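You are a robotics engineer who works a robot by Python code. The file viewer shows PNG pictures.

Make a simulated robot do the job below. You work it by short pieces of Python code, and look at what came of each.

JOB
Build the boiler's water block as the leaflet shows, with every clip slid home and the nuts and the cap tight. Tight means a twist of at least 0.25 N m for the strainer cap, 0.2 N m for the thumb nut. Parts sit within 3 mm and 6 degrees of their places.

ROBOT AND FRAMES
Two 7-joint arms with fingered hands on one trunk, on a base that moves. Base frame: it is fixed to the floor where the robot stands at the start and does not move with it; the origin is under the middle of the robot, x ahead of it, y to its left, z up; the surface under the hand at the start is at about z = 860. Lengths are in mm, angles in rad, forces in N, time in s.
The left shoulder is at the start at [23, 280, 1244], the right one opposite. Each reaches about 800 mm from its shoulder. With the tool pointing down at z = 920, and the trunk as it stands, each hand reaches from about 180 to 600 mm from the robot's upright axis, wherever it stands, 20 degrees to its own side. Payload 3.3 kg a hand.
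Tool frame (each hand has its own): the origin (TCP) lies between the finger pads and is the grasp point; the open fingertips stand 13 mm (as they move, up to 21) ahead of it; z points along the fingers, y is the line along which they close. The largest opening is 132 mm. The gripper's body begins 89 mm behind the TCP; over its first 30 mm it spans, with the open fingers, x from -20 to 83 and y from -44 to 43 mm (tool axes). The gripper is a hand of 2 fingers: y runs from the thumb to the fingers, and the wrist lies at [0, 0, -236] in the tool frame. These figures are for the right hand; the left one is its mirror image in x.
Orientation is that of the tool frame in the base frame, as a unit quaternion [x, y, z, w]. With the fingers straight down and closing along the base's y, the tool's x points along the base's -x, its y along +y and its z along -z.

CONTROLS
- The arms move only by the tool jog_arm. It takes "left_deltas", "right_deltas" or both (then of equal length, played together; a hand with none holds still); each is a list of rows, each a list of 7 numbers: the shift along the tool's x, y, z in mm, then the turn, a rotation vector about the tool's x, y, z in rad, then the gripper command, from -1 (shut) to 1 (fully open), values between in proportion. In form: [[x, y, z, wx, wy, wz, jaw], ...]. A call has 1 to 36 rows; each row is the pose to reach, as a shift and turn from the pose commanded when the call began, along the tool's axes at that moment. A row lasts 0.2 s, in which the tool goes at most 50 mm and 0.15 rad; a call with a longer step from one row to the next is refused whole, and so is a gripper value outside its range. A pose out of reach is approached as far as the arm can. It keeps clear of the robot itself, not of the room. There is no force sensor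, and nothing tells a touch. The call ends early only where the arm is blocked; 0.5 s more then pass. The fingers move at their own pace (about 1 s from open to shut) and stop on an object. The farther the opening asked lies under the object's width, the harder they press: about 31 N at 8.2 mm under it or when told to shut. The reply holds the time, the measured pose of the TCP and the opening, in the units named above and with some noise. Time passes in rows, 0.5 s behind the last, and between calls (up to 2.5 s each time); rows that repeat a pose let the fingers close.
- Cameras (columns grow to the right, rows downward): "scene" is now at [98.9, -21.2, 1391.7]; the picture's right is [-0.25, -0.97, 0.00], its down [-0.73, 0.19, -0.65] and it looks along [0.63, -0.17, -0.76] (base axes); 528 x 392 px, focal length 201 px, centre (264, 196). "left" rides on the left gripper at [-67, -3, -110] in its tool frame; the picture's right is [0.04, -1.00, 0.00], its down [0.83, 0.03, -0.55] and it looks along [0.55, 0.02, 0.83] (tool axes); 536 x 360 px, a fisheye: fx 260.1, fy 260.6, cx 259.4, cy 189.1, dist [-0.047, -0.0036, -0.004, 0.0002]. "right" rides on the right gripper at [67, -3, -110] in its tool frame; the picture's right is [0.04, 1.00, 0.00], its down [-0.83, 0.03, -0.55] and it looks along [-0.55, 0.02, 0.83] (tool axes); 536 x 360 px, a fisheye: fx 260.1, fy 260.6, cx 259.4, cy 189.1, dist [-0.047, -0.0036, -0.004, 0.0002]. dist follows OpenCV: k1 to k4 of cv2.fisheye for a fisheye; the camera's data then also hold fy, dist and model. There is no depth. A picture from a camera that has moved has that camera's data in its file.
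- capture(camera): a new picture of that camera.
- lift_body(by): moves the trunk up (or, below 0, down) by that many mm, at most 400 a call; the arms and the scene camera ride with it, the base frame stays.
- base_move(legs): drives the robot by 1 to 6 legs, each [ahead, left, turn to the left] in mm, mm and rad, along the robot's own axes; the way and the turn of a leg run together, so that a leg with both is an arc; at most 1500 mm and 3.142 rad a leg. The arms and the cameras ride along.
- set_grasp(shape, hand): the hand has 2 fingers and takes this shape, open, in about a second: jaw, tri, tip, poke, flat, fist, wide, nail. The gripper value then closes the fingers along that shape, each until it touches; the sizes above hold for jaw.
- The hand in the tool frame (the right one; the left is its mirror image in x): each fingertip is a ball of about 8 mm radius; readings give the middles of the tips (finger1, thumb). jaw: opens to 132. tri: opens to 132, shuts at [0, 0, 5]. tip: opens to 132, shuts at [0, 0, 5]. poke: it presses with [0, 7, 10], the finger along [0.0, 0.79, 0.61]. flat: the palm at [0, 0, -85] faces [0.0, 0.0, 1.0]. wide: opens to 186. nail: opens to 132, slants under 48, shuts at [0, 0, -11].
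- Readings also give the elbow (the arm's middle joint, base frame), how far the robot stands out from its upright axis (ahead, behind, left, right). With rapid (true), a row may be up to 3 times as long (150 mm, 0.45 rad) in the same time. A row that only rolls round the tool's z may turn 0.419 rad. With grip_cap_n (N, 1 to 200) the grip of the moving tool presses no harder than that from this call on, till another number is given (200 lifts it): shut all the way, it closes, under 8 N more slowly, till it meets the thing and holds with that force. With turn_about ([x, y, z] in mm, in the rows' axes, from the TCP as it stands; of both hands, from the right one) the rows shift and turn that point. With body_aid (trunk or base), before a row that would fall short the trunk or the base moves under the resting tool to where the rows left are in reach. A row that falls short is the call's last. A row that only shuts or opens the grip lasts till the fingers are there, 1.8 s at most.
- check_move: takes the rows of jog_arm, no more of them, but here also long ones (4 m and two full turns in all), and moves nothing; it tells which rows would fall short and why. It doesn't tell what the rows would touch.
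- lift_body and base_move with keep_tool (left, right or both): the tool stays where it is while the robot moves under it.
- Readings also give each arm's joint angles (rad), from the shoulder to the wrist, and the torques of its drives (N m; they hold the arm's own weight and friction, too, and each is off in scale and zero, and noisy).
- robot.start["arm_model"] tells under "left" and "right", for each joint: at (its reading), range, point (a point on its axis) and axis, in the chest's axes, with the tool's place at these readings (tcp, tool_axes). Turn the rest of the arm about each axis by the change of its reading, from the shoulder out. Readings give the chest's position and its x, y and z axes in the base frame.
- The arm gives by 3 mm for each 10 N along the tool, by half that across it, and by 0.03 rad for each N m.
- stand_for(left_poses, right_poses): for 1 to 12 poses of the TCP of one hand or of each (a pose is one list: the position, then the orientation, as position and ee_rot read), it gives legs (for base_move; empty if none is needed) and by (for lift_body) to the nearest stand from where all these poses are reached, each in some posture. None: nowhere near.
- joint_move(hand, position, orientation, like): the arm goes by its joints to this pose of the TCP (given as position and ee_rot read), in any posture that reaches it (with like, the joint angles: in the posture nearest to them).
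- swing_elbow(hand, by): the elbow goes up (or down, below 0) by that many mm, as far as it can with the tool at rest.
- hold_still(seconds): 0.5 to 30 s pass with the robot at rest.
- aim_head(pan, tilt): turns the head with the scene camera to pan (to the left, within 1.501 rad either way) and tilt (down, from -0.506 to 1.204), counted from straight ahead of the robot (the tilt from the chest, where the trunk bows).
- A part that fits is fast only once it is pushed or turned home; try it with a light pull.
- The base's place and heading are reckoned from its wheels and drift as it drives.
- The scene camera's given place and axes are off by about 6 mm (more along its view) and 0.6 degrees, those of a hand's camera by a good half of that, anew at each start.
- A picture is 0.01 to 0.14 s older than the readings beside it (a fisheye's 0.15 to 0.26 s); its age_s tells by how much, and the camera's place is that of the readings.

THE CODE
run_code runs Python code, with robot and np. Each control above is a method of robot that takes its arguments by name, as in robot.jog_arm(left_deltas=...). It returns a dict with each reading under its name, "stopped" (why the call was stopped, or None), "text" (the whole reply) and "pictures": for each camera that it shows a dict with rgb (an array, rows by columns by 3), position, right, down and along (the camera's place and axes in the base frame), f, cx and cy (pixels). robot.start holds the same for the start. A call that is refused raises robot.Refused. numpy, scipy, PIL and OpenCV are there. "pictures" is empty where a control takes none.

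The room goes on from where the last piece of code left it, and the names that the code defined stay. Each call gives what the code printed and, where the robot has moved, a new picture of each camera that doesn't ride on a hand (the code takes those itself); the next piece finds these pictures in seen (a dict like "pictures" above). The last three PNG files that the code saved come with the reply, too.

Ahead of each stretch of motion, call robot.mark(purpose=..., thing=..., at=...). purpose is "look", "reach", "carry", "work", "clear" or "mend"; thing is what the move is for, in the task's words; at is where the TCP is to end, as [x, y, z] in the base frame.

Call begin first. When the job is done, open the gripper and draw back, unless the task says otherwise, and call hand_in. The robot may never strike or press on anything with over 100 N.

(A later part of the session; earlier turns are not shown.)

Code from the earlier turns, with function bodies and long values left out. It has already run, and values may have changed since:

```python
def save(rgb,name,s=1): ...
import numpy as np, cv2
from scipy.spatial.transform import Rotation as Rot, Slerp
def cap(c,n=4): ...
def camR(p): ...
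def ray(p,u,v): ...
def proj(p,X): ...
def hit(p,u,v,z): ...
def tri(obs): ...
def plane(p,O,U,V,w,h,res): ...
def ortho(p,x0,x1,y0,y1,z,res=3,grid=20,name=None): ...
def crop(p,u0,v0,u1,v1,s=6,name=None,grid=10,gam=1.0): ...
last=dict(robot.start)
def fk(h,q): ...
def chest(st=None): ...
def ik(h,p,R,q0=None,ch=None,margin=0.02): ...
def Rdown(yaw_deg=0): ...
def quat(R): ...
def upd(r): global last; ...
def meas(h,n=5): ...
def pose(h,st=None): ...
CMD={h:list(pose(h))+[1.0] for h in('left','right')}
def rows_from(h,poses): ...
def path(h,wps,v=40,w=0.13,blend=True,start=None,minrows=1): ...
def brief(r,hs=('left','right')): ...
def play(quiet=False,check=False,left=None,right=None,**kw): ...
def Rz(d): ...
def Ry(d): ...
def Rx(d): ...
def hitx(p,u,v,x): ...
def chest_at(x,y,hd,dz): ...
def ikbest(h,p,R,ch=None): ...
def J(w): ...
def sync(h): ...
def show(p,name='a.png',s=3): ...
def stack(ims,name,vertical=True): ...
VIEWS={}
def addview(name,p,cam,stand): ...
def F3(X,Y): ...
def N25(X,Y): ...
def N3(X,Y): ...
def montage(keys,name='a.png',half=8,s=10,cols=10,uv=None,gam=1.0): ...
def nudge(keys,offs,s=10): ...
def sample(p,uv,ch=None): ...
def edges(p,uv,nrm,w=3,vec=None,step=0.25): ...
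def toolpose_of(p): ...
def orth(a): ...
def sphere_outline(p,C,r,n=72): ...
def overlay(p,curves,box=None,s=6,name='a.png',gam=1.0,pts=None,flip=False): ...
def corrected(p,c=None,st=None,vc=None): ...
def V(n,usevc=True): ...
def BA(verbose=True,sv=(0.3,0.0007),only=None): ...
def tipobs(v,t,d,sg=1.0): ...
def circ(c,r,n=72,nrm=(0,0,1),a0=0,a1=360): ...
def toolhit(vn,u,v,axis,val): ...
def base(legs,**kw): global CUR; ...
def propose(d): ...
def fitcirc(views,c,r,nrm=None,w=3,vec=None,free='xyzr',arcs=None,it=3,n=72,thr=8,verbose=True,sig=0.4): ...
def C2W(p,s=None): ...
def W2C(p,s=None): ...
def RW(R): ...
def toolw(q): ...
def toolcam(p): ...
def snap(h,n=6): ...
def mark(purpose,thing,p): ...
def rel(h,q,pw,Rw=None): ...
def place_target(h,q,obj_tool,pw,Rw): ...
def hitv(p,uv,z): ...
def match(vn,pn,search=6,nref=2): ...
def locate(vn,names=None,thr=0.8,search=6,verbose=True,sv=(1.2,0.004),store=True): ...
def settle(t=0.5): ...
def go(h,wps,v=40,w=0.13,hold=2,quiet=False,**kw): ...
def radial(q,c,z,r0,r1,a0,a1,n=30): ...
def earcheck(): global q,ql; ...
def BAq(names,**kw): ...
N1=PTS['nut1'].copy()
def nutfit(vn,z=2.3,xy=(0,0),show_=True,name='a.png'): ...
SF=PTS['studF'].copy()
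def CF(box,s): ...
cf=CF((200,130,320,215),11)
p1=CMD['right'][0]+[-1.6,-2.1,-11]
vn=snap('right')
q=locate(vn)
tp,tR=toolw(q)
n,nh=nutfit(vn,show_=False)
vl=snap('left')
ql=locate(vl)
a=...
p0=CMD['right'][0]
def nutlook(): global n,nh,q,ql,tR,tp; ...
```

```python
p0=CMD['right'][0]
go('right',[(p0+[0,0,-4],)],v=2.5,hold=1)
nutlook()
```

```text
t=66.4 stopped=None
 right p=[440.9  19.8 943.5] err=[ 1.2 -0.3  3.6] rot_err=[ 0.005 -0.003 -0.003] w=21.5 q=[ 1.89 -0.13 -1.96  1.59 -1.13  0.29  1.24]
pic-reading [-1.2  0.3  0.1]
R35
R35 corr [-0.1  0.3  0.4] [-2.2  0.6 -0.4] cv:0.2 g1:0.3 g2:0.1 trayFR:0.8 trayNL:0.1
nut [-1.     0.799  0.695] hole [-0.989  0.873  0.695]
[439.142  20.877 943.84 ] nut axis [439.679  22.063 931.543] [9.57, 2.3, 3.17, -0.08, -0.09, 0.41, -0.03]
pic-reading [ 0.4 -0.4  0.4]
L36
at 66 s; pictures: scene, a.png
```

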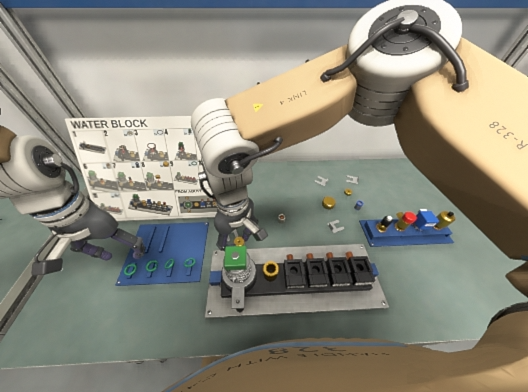

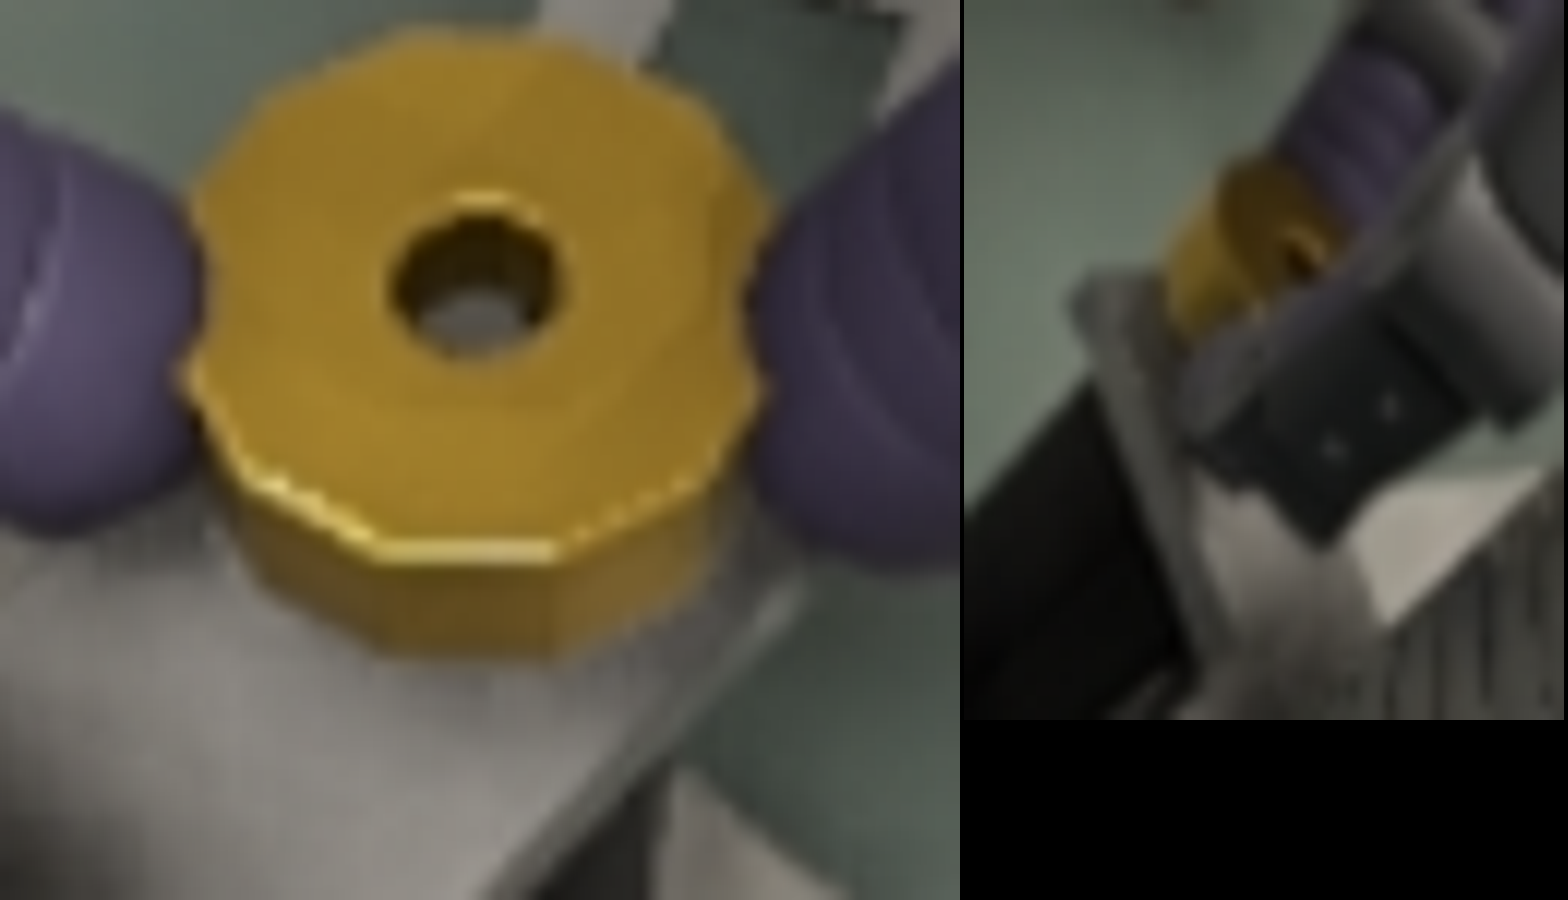

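```python
def roll(h,deg,about=(0,0,0),dz=0,step=0.3,jaw=None,hold=0,pre=None,**kw):
    """turn clockwise (seen from above) about a vertical axis through the tool point"""
    p0,R0_,j0=CMD[h];j=j0 if jaw is None else jaw;a=np.radians(deg);n=int(np.ceil(abs(a)/step))
    fr=np.linspace(0,1,n+1)[1:]
    rows=[[0,0,float(dz*f),0,0,float(a*f),float(j)] for f in fr];rows+=[rows[-1]]*hold
    r=robot.jog_arm(**{h+'_deltas':rows},turn_about=[float(x) for x in about],**kw);upd(r)
    R1=R0_@Rz(deg);ab=np.array(about,float)
    CMD[h]=[p0+R0_@(ab+[0,0,dz])-R1@ab,R1,j]
    if r['stopped']: print(r['text']);raise RuntimeError('stopped')
    return r
try:
    roll('right',80,(-0.9,0.8,0),dz=-0.5,step=0.14,hold=1)
except robot.Refused as e: print(e)
brief(last,['right']);nutlook()
```

```text
t=68.8 stopped=None
 right p=[438.8  22.1 943.5] err=[-0.1  0.7  3.1] rot_err=[-0.004 -0.005  0.004] w=21.5 q=[ 1.84 -0.12 -1.88  1.56 -1.24  0.25  2.59]
pic-reading [ 1.5 -0.5 -0.3]
R37
too few {'scrFR': array([ 83.001, 276.212])}
nut [-1.346  0.673  0.436] hole [-1.369  0.795  0.436]
[438.554  22.739 943.349] nut axis [439.956  22.045 931.057] [9.82, 1.69, 4.02, 0.01, 0.04, 0.14, 0.05]
pic-reading [ 0.3 -0.3  0.4]
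L38
at 69 s; pictures: scene, a.png
```

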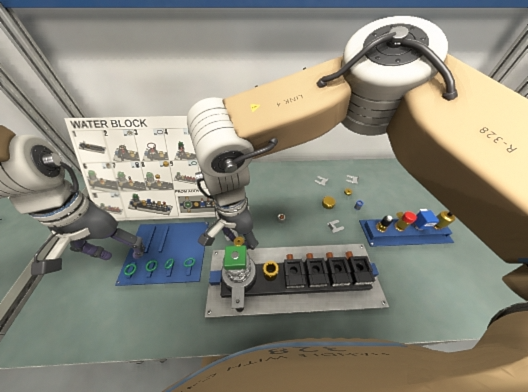

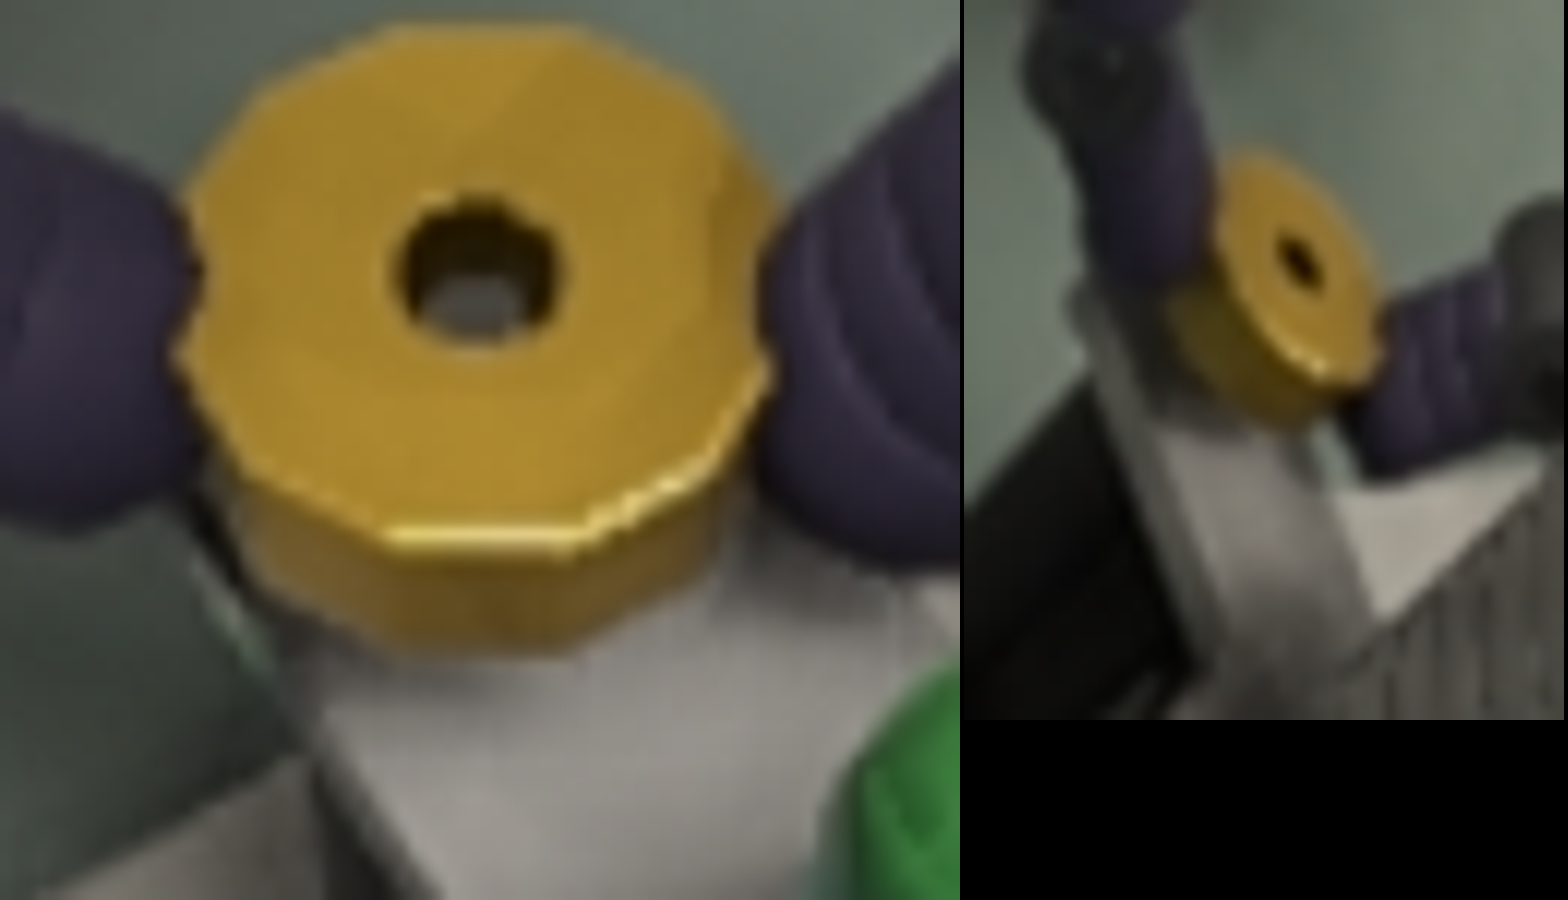

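```python
show(q,'b.png')
S=snap('scene');qs=locate(S)
stack([crop(qs,200,195,280,290,9,gam=0.7),crop(ql,0,120,110,270,6,grid=0,gam=0.7).rotate(180)],'a.png',False)
def nutz(ql,xy,z0):
    zs=np.arange(z0-6,z0+4,0.1)
    c=[]
    for z in zs:
        a=sample(ql,proj(ql,np.vstack([circ([*xy,z],r,24) for r in(5,7,9,11)]))).mean();b=sample(ql,proj(ql,np.vstack([circ([*xy,z],r,24) for r in(0.5,1.5,2.5)]))).mean();c.append(a-b)
    return zs[np.argmax(c)]
for v_ in('L34','L36','L38'): print(v_,nutz(V(v_),(439.8,22),943))
```

```text
S39
S39 corr [ 0.3  0.2 -0.3] [-0.6 -0.3 -0.6] brass:0.2 g1:0.2 g2:0.1 nut2:0.4 scrFL:0.1 scrFR:0.3 scrNL:0.3 scrNR:0.2 str:0.3 trayNL:0.1
L34 942.8000000000013
L36 942.6000000000013
L38 943.5000000000015
at 69 s; pictures: b.png, a.png
```

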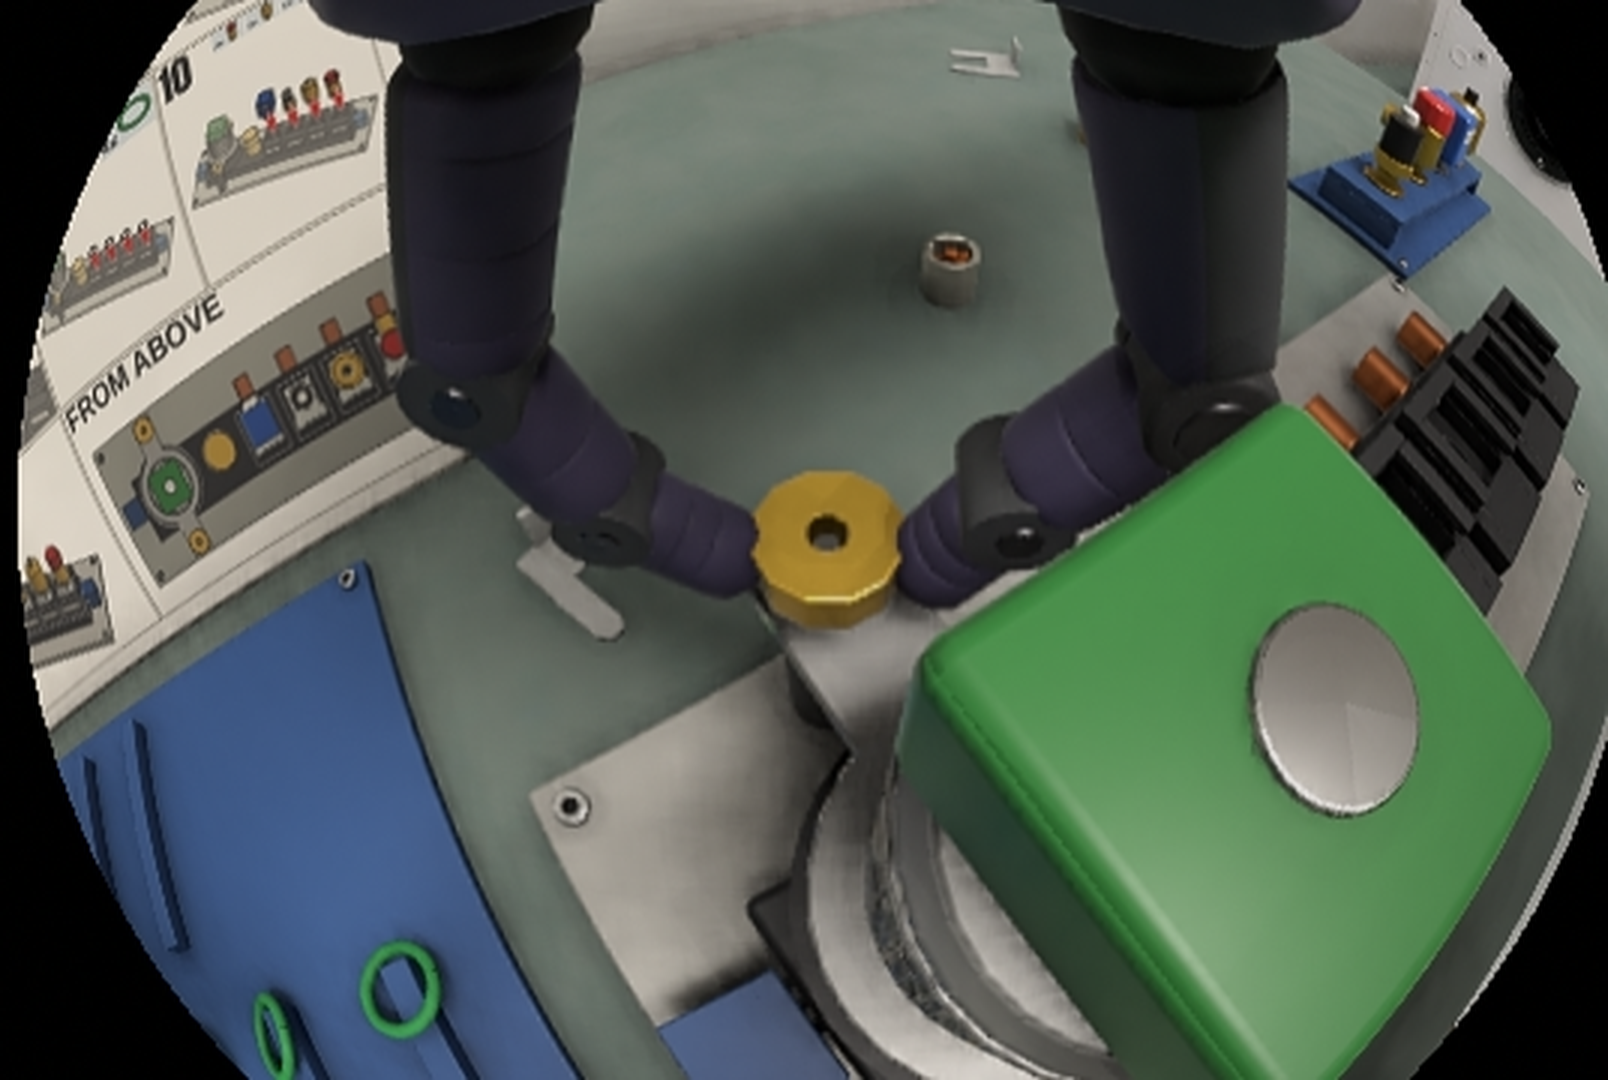

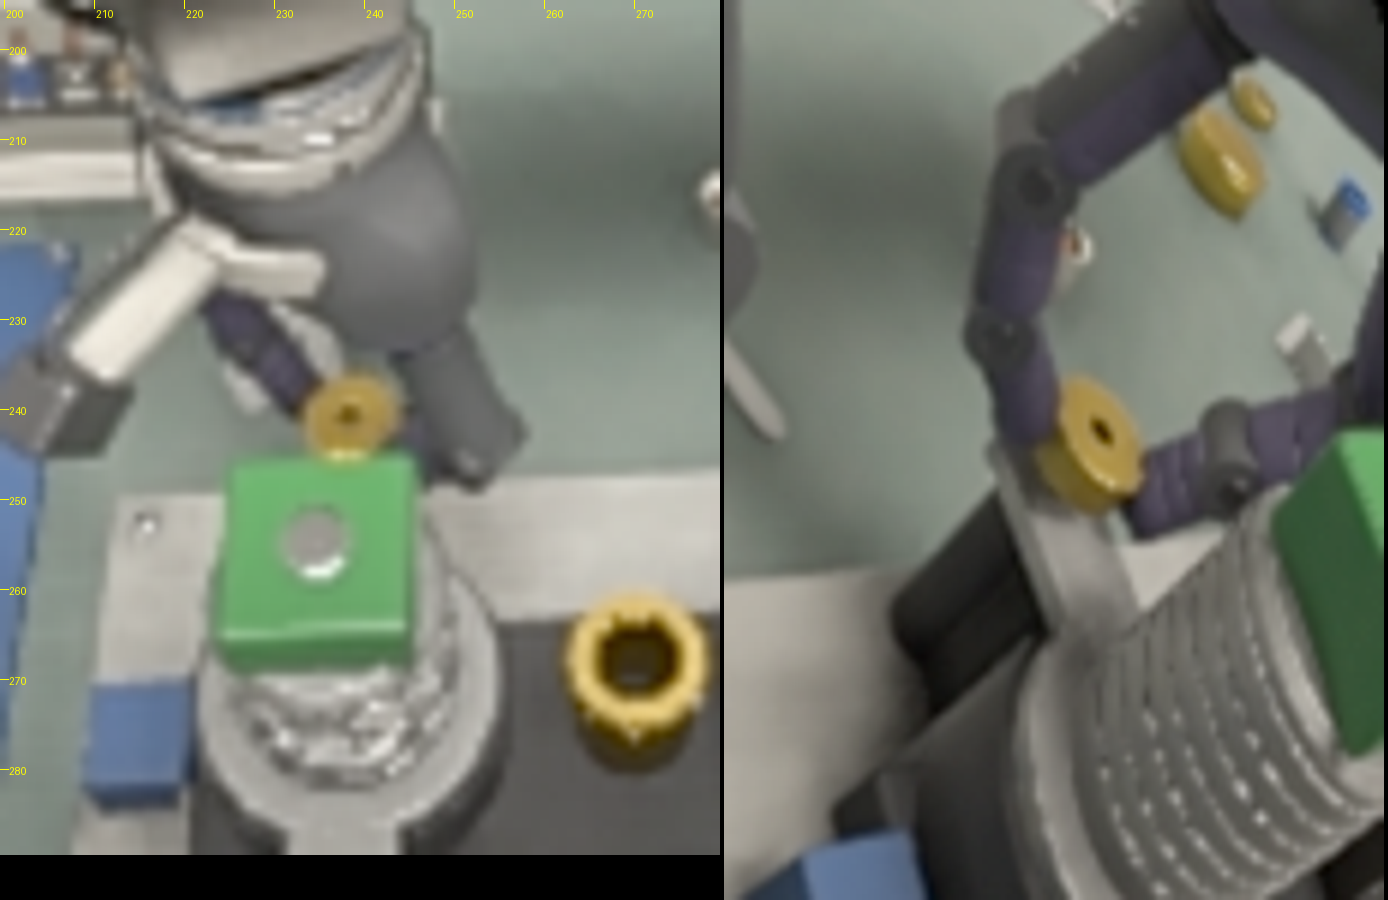

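```python
q=locate('R37',thr=0.7);tp,tR=toolw(q);cl=CF((0,120,110,270),6)
for a,b in(((456,404),(1040-724,187)),((600,541),(997-724,343)),((1018,541),(1237-724,487))):
    X,e=tri([(q,*F3(*a)),(ql,*cl(*b))]);print(tR.T@(X-tp),e)
for XY in((1283,405),(918,660)): print('corner',tR.T@(hit(q,*F3(*XY),1001)-tp))
```

```text
too few {'scrFR': array([ 83.001, 276.212])}
[  9.925  44.854 -42.728] [1.04180157959455, 1.04180157959444]
[ 8.459 34.213 -9.289] [1.1479843195172383, 1.1479843195172823]
[ 11.001 -25.377 -19.253] [0.37719550079861003, 0.37719550079846664]
corner [ 18.727 -45.661 -57.758]
corner [ 44.995  -7.886 -57.894]
at 69 s; pictures: none, as the robot has not moved
```

```python
def stroke(h,back,fwd,dz=0.3,push=0.8,shift=(0,0,0),opn=35,step=0.4,fstep=0.32,hold=0,**kw):
    p0,R0_,_=CMD[h];sh=np.array(shift,float);rows=[]
    def row(s,a,j): rows.append([float(s[0]),float(s[1]),float(s[2]),0,0,float(np.radians(a)),float(j)])
    row(np.zeros(3),0,J(opn))
    s1=sh+[0,0,-push]
    row(s1,0,J(opn))
    for f in np.linspace(0,1,int(np.ceil(np.radians(back)/step))+1)[1:]: row(s1,-back*f,J(opn))
    row(s1,-back,-1)
    s2=s1+[0,0,push+dz];row(s2,-back,-1)
    for f in np.linspace(0,1,int(np.ceil(np.radians(fwd)/fstep))+1)[1:]: row(s2,-back+fwd*f,-1)
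    rows+=[rows[-1]]*hold
    if not np.any(s1): rows.pop(1)
    if push+dz==0: rows=[r_ for i,r_ in enumerate(rows) if i==0 or r_!=rows[i-1] or i>=len(rows)-hold]
    r=robot.jog_arm(**{h+'_deltas':rows},**kw);upd(r)
    CMD[h]=[p0+R0_@s2,R0_@Rz(fwd-back),-1]
    p,R=pose(h);e=Rot.from_matrix(R@CMD[h][1].T).as_rotvec()
    print('t %.1f z %.1f err'%(r['t'],p[2]),np.round(p-CMD[h][0],1),'yawerr %.3f w %.1f'%(e[2],r[h+'_width']),'tq',r[h+'_joint torques'],'q7',r[h+'_joint angles'][6],r['stopped'])
    if r['stopped']: raise RuntimeError(r['text'])
    return r
mark('work','thumb nut',CMD['right'][0])
stroke('right',86,88,shift=(-1.1,0.2,-1.5),push=0.8)
for i in range(3): stroke('right',88,88,push=0,dz=0,shift=(0,0,0.3),hold=int(i==2))
nutlook();print(nutz(ql,(439.8,22),941))
```

```text
t 73.6 z 943.5 err [-0.   1.   1.9] yawerr -0.006 w 21.0 tq [11.72, 3.67, 3.73, -0.16, -1.32, 0.24, 0.05] q7 2.63 None
t 77.9 z 942.5 err [0.6 1.5 1.2] yawerr -0.008 w 20.3 tq [12.93, 2.5, 5.08, -0.68, -0.71, 0.25, 0.02] q7 2.63 None
t 82.8 z 943.0 err [0.2 1.7 2. ] yawerr -0.004 w 20.9 tq [11.45, 3.01, 4.3, 0.16, -0.94, 0.57, 0.03] q7 2.628 None
t 87.0 z 941.5 err [0.2 2.5 0.8] yawerr -0.002 w 22.5 tq [13.0, 4.32, 3.77, -0.56, -1.7, -0.14, 0.08] q7 2.628 None
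pic-reading [-1.3 -1.1  1. ]
R40
too few {'scrFR': array([ 88.967, 282.067])}
nut [ 6.07   0.435 -9.534] hole [ 4.251  0.686 -9.534]
[438.258  23.564 942.006] nut axis [435.086  28.732 929.695] [13.0, 4.32, 3.77, -0.56, -1.7, -0.14, 0.08]
pic-reading [ 0.3 -0.4  0.4]
L41
942.3000000000017
at 87 s; pictures: scene, a.png
```

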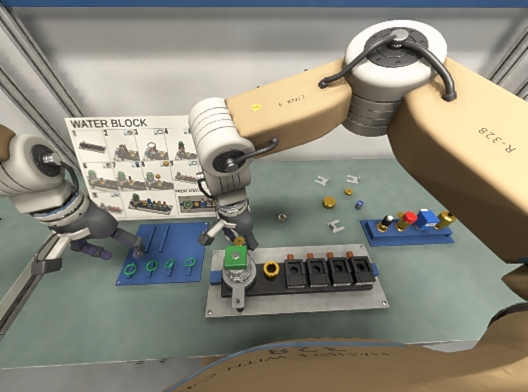

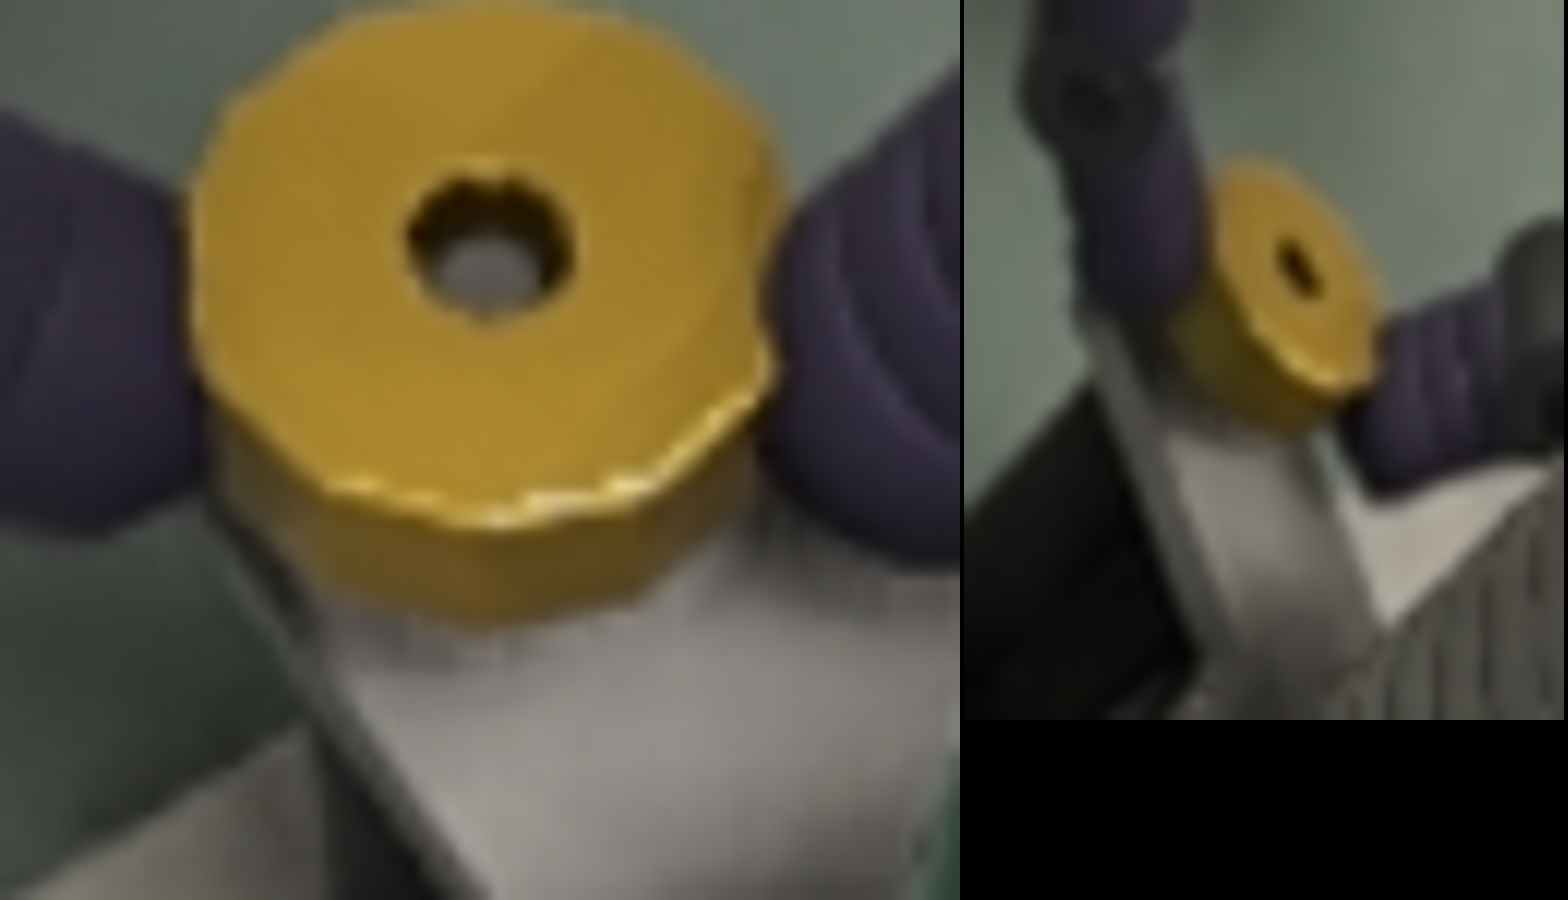

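```python
import time
t0=time.time()
def rows_play(h,rows,**kw):
    """rows: (shift xyz, roll deg, jaw) from the present command"""
    p0,R0_,_=CMD[h]
    r=robot.jog_arm(**{h+'_deltas':[[float(s[0]),float(s[1]),float(s[2]),0,0,float(np.radians(a)),float(j)] for s,a,j in rows]},**kw);upd(r)
    s,a,j=rows[-1];CMD[h]=[p0+R0_@np.array(s,float),R0_@Rz(a),j]
    p,R=pose(h);e=Rot.from_matrix(R@CMD[h][1].T).as_rotvec()
    print('t %.1f z %.1f err'%(r['t'],p[2]),np.round(p-CMD[h][0],1),'yawerr %.3f w %.1f'%(e[2],r[h+'_width']),'tq',r[h+'_joint torques'],'q7',r[h+'_joint angles'][6],r['stopped'] or '')
    if r['stopped']: raise RuntimeError(r['text'])
    return r
Z=np.zeros(3);s1=CMD['right'][1].T@np.array([0.9,1.5,0.5])
rows_play('right',[(Z,0,J(33)),(s1,0,J(33))]+[(s1,-22*i,J(33)) for i in(1,2,3,4,4)])
print(time.time()-t0)
vn=snap('right');q=locate(vn);tp,tR=toolw(q);print(tp)
qt=toolcam(VIEWS[vn]);n=fitcirc([qt],[0,0,0.5],12.72,free='xyz',vec=[-1,-.5,1],w=5,arcs=[[(100,260)]]);nh=fitcirc([qt],n[:3],3.5,free='xy',vec=[1,1,0],w=3)
print(tp+tR@n[:3])
overlay(qt,[proj(qt,circ(x[:3],x[3],36)) for x in(n,nh)],(200,130,320,215),11,'a.png',flip=True);show(q,'b.png')
```

```text
t 89.3 z 943.4 err [-0.3  0.9  2.2] yawerr 0.004 w 33.8 tq [11.95, 3.55, 4.25, -1.62, -0.02, -0.03, 0.04] q7 1.199 
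2.1789214611053467
pic-reading [ 0.9 -1.4  0.6]
R42
too few {}
[439.753  23.311 943.681]
circle [ 1.55 -1.68 -0.04 12.72] [0. 0.] n [32] med 0.16
circle [ 1.47 -1.69 -0.04  3.5 ] [0. 0.] n [72] med 0.2
[439.413  21.054 943.723]
at 89 s; pictures: scene, a.png, b.png
```

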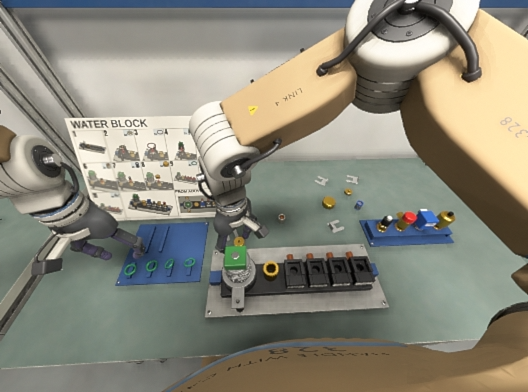

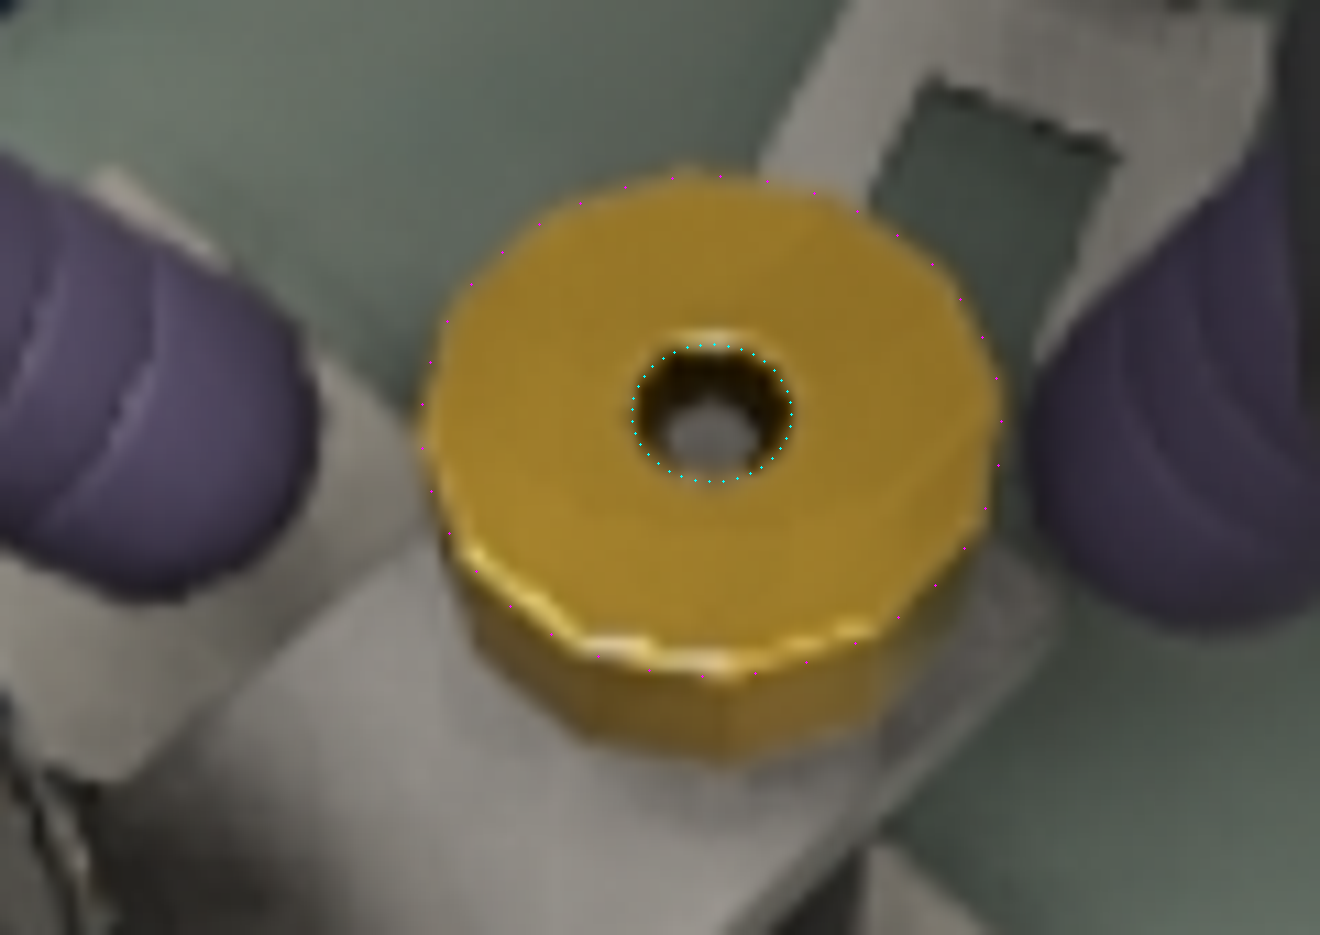

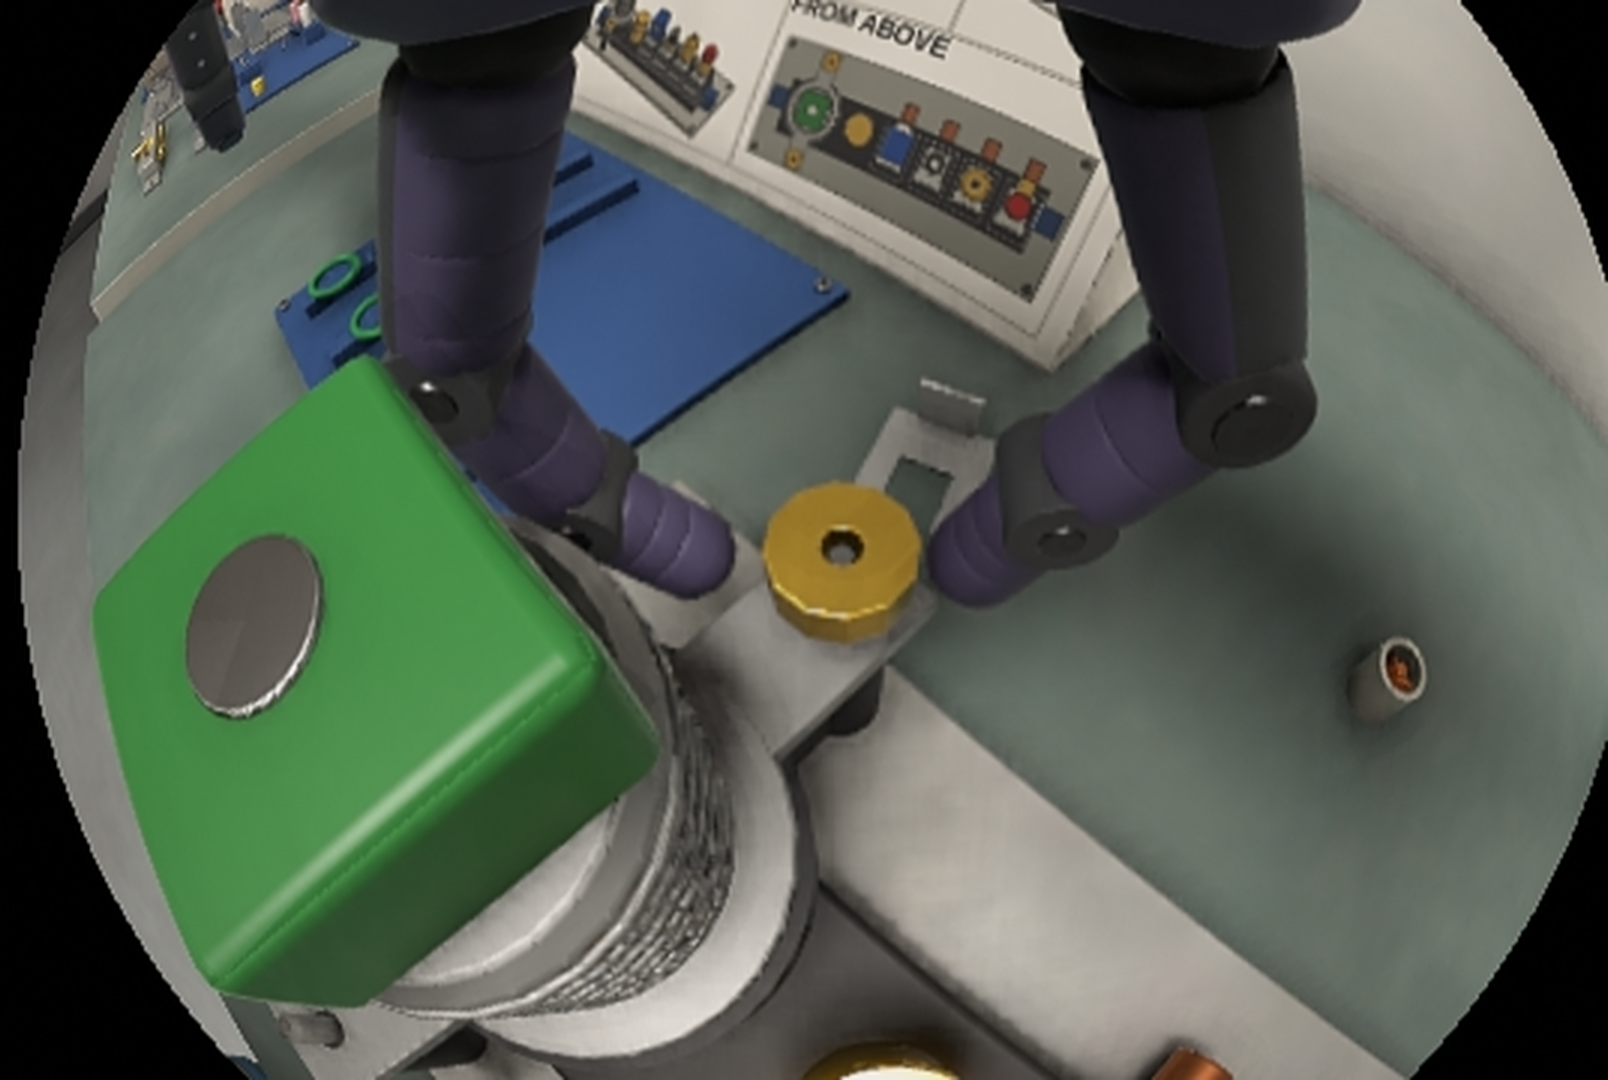

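```python
def strokes(h,n,deg=88,dz=0.25,close=19.5,opn=33,first_open=True,shift=Z,hold=0,**kw):
    rows=[];s=np.array(shift,float);a=0
    for i in range(n):
        if i or first_open:
            rows.append((s if i else Z,a,J(opn)))
            for k in range(4): a-=deg/4;rows.append((s,a,J(opn)))
            s=s+[0,0,dz];rows.append((s,a,J(opn)))
        elif np.any(s): rows.append((s,a,J(opn)))
        jc=J(close) if close else -1
        rows.append((s,a,jc))
        for f in(0.17,0.41,0.65,0.87,1): rows.append((s,a+deg*f,jc))
        a+=deg
    return rows_play(h,rows+[rows[-1]]*hold,**kw)
strokes('right',1,first_open=False,shift=CMD['right'][1].T@np.array([-0.4,-1.2,0.3]))
for i in range(3): strokes('right',2,hold=2*(i==2))
def nutlook(z0=941):
    global q,ql
    vn=snap('right');q=V(vn);vl=snap('left');ql=locate(vl,verbose=False);print('nut z',nutz(ql,(439.8,22),z0))
    stack([crop(q,220,130,300,205,12,grid=0).rotate(180),crop(ql,25,160,75,220,12,grid=0).rotate(180)],'a.png',False)
nutlook()
```

```text
t 91.8 z 941.6 err [0.7 2.  0.1] yawerr -0.002 w 22.7 tq [13.17, 1.95, 5.32, -0.96, 0.14, -0.01, -0.01] q7 2.623 
t 100.2 z 940.8 err [-0.1  1.5 -0.2] yawerr -0.002 w 22.0 tq [12.53, 2.55, 4.37, -0.41, -0.32, 0.01, 0.05] q7 2.616 
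t 108.5 z 940.7 err [-0.5  1.5  0.2] yawerr 0.000 w 23.3 tq [12.31, 2.3, 4.34, -0.33, -0.46, 0.18, 0.0] q7 2.623 
t 116.7 z 941.5 err [0.3 2.6 1.5] yawerr -0.003 w 22.9 tq [13.33, 2.69, 4.08, -1.13, -0.75, -0.52, 0.07] q7 2.616 
pic-reading [ 0.1 -1.6  0. ]
R43
pic-reading [ 0.3 -0.3  0.4]
L44
nut z 941.7000000000015
at 117 s; pictures: scene, a.png
```

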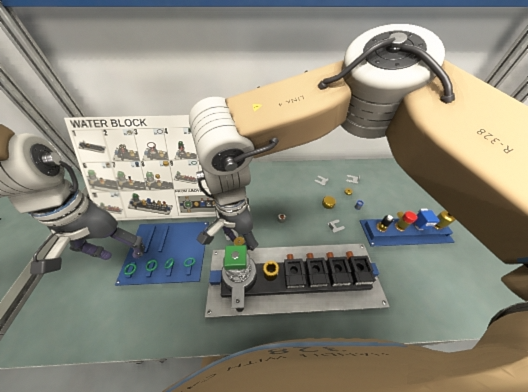

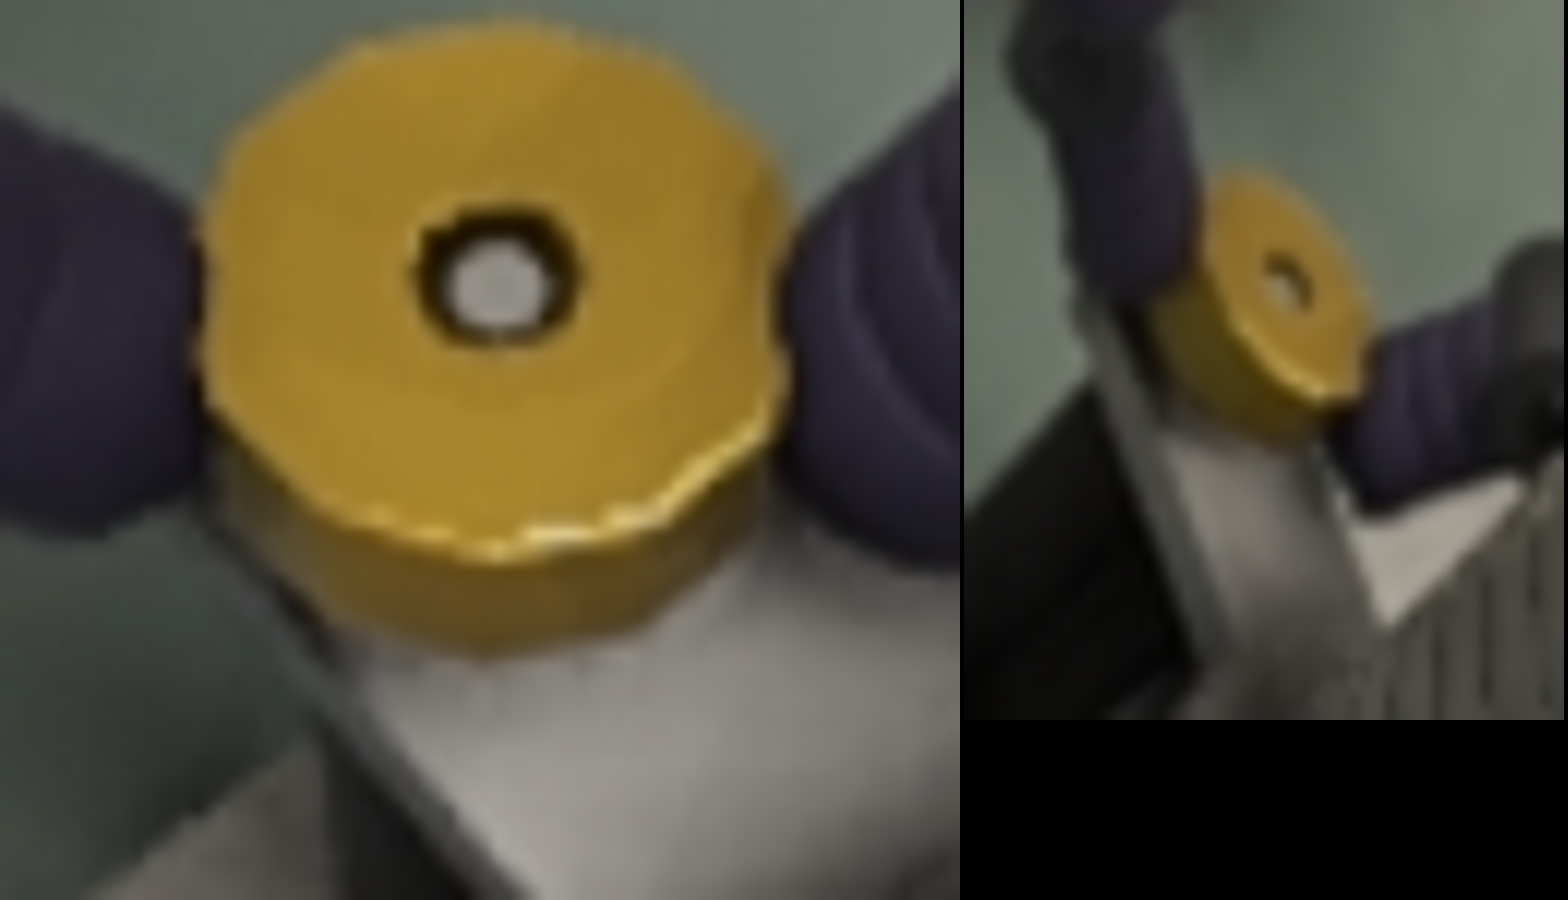

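```python
def nutz(ql,xy,z0):
    c=fitcirc([ql],[*xy,z0],12.7,free='z',vec=[-1,-.5,1],w=3,arcs=[[(-110,20)]],verbose=False);return round(c[2],2)
for v_ in('L38','L41','L44'): print(v_,nutz(V(v_),(439.8,22),941.5))
def rundown(h,n,**kw):
    for i in range(n):
        r=strokes(h,2,hold=int(i==n-1),**kw)
        if abs(r[h+'_joint torques'][6])>0.16: print('torque up');break
rundown('right',4)
nutlook(938.5)
```

```text
L38 943.34
L41 942.08
L44 940.54
t 124.8 z 941.6 err [-0.3 -0.2  2.1] yawerr -0.002 w 23.4 tq [13.12, 3.68, 4.93, -0.91, -0.9, 0.03, 0.05] q7 2.62 
t 133.3 z 941.4 err [-0.1 -0.1  2.4] yawerr -0.004 w 21.9 tq [12.29, 2.34, 4.59, -0.43, -0.33, -0.09, 0.06] q7 2.627 
t 146.1 z 940.2 err [-0.4  1.9  1.7] yawerr -0.002 w 22.7 tq [12.3, 3.97, 3.64, -0.67, -1.33, -0.25, 0.16] q7 2.615 
t 162.9 z 940.0 err [-0.4  1.5  2. ] yawerr 0.001 w 23.1 tq [12.2, 2.87, 4.15, -1.26, -0.61, -0.41, 0.09] q7 2.609 
pic-reading [-0.1 -0.1  0.3]
R45
pic-reading [ 0.3 -0.3  0.5]
L46
nut z 939.28
at 163 s; pictures: scene, a.png
```

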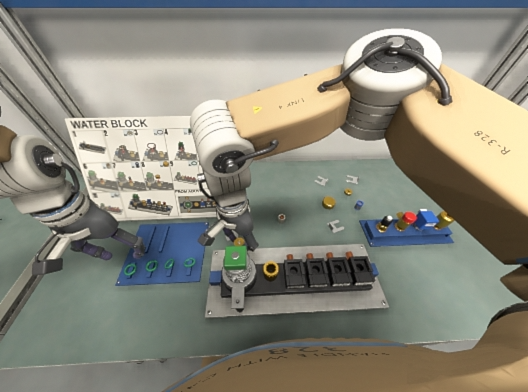

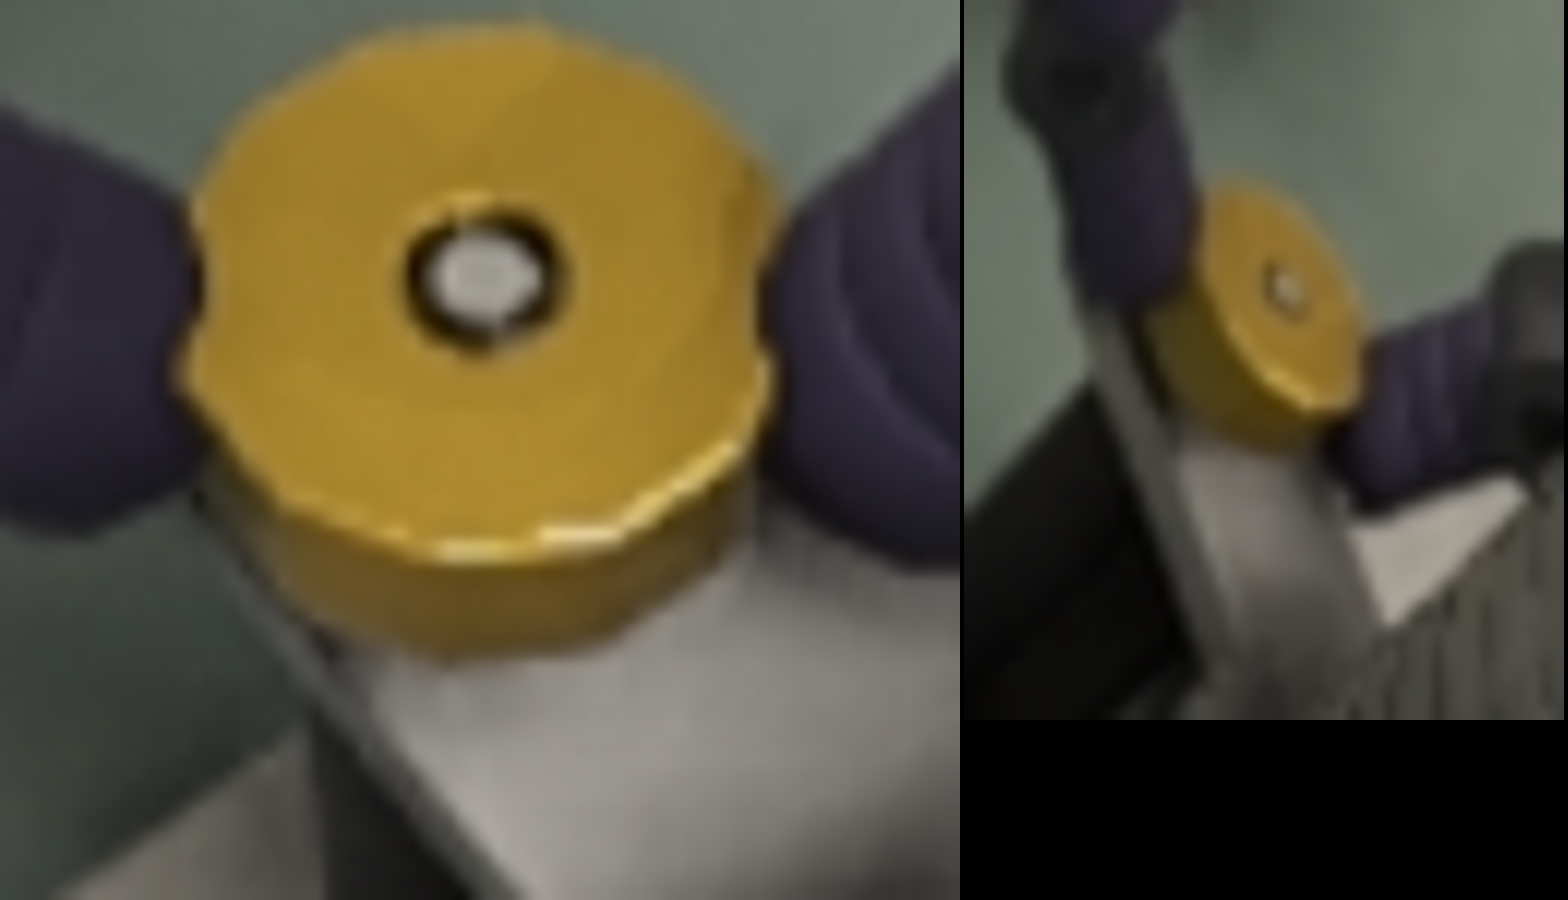

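```python
print(last['text'])
q=locate('R45',thr=0.65);tp,tR=toolw(q)
c=fitcirc([q,ql],[439.8,22,939.3],12.7,free='xyz',vec=[-1,-.5,1],w=3,arcs=[[(-130,20)],[(-110,20)]])
S=snap('scene');qs=locate(S)
a=overlay(ql,[proj(ql,circ([439.8,22,z],12.7,36)) for z in(939.3,929,924.3)],(25,160,75,220),16,None,gam=0.6,flip=True)
b=overlay(V('R27'),[proj(V('R27'),circ([*N1[:2],z],12.7,36)) for z in(873.5,863.3,861)],(228,125,288,185),16,None,gam=0.6,flip=True)
stack([a,b],'a.png',False)
ims=[]
for v_ in('L2','L6','L9','L14'):
    p=V(v_);m=proj(p,N1).astype(int);ims.append(overlay(p,[proj(p,circ([*N1[:2],z],12.7,24)) for z in(873.5,863.3)],(m[0]-16,m[1]-20,m[0]+18,m[1]+14),12,None,gam=0.7,flip=True))
stack(ims,'b.png',False)
```

```text
t: 162.9
left_position: [443.7, 264.0, 998.9]
left_ee_rot: [0.995, -0.102, -0.001, 0.0]
left_width: 42.7
left_shape: jaw
left_fingertips: [[0.0, 30.5, 5.4], [0.0, -31.1, 5.3]]
left_joint angles: [2.056, 0.504, -1.957, 2.035, -1.257, 0.295, 1.295]
left_joint torques: [12.47, -0.69, 6.02, -0.25, -0.13, -0.13, 0.06]
left_elbow: [362.7, 444.3, 1355.5]
right_position: [439.8, 22.5, 940.0]
right_ee_rot: [0.455, 0.891, 0.001, 0.0]
right_width: 23.1
right_shape: jaw
right_fingertips: [[0.9, 17.7, 4.0], [-0.2, -18.2, 5.2]]
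right_joint angles: [1.801, -0.113, -1.85, 1.55, -1.271, 0.215, 2.609]
right_joint torques: [12.2, 2.87, 4.15, -1.26, -0.61, -0.41, 0.09]
right_elbow: [398.0, -172.2, 1298.5]
right joints allow a turn about the tool's z of: [0.349, -2.793]
trunk travel left (down, up): [-525.0, 236.0]
robot x, y, heading: [93.0, 50.7, -0.004]
stands out: [399.0, 304.0, 466.0, 336.0]
chest position: [101.4, 48.0, 1244.4]
chest axes: [[0.9998, -0.002, -0.0181], [0.002, 1.0, -0.0014], [0.0181, 0.0013, 0.9998]]
head pan, tilt: [-0.255, 0.855]
R45 corr [-1.1 -1.2 -1.9] [-4.5  2.7 28.3] cv:0.1 rackFL:0.5 scrFL:0.2 scrFR:0.4 scrNR:0.6 trayFR:0.2
circle [438.51  23.75 940.61  12.7 ] [0. 0.] n [29, 26] med 0.25
S47
S47 corr [ 0.5 -0.  -0.4] [-0.5 -0.2 -0.2] brass:0.2 g1:0.2 g2:0.1 nut2:0.3 scrFL:0.1 scrFR:0.2 scrNL:0.2 scrNR:0.2 str:0.2 trayNL:0.1
at 163 s; pictures: a.png, b.png
```

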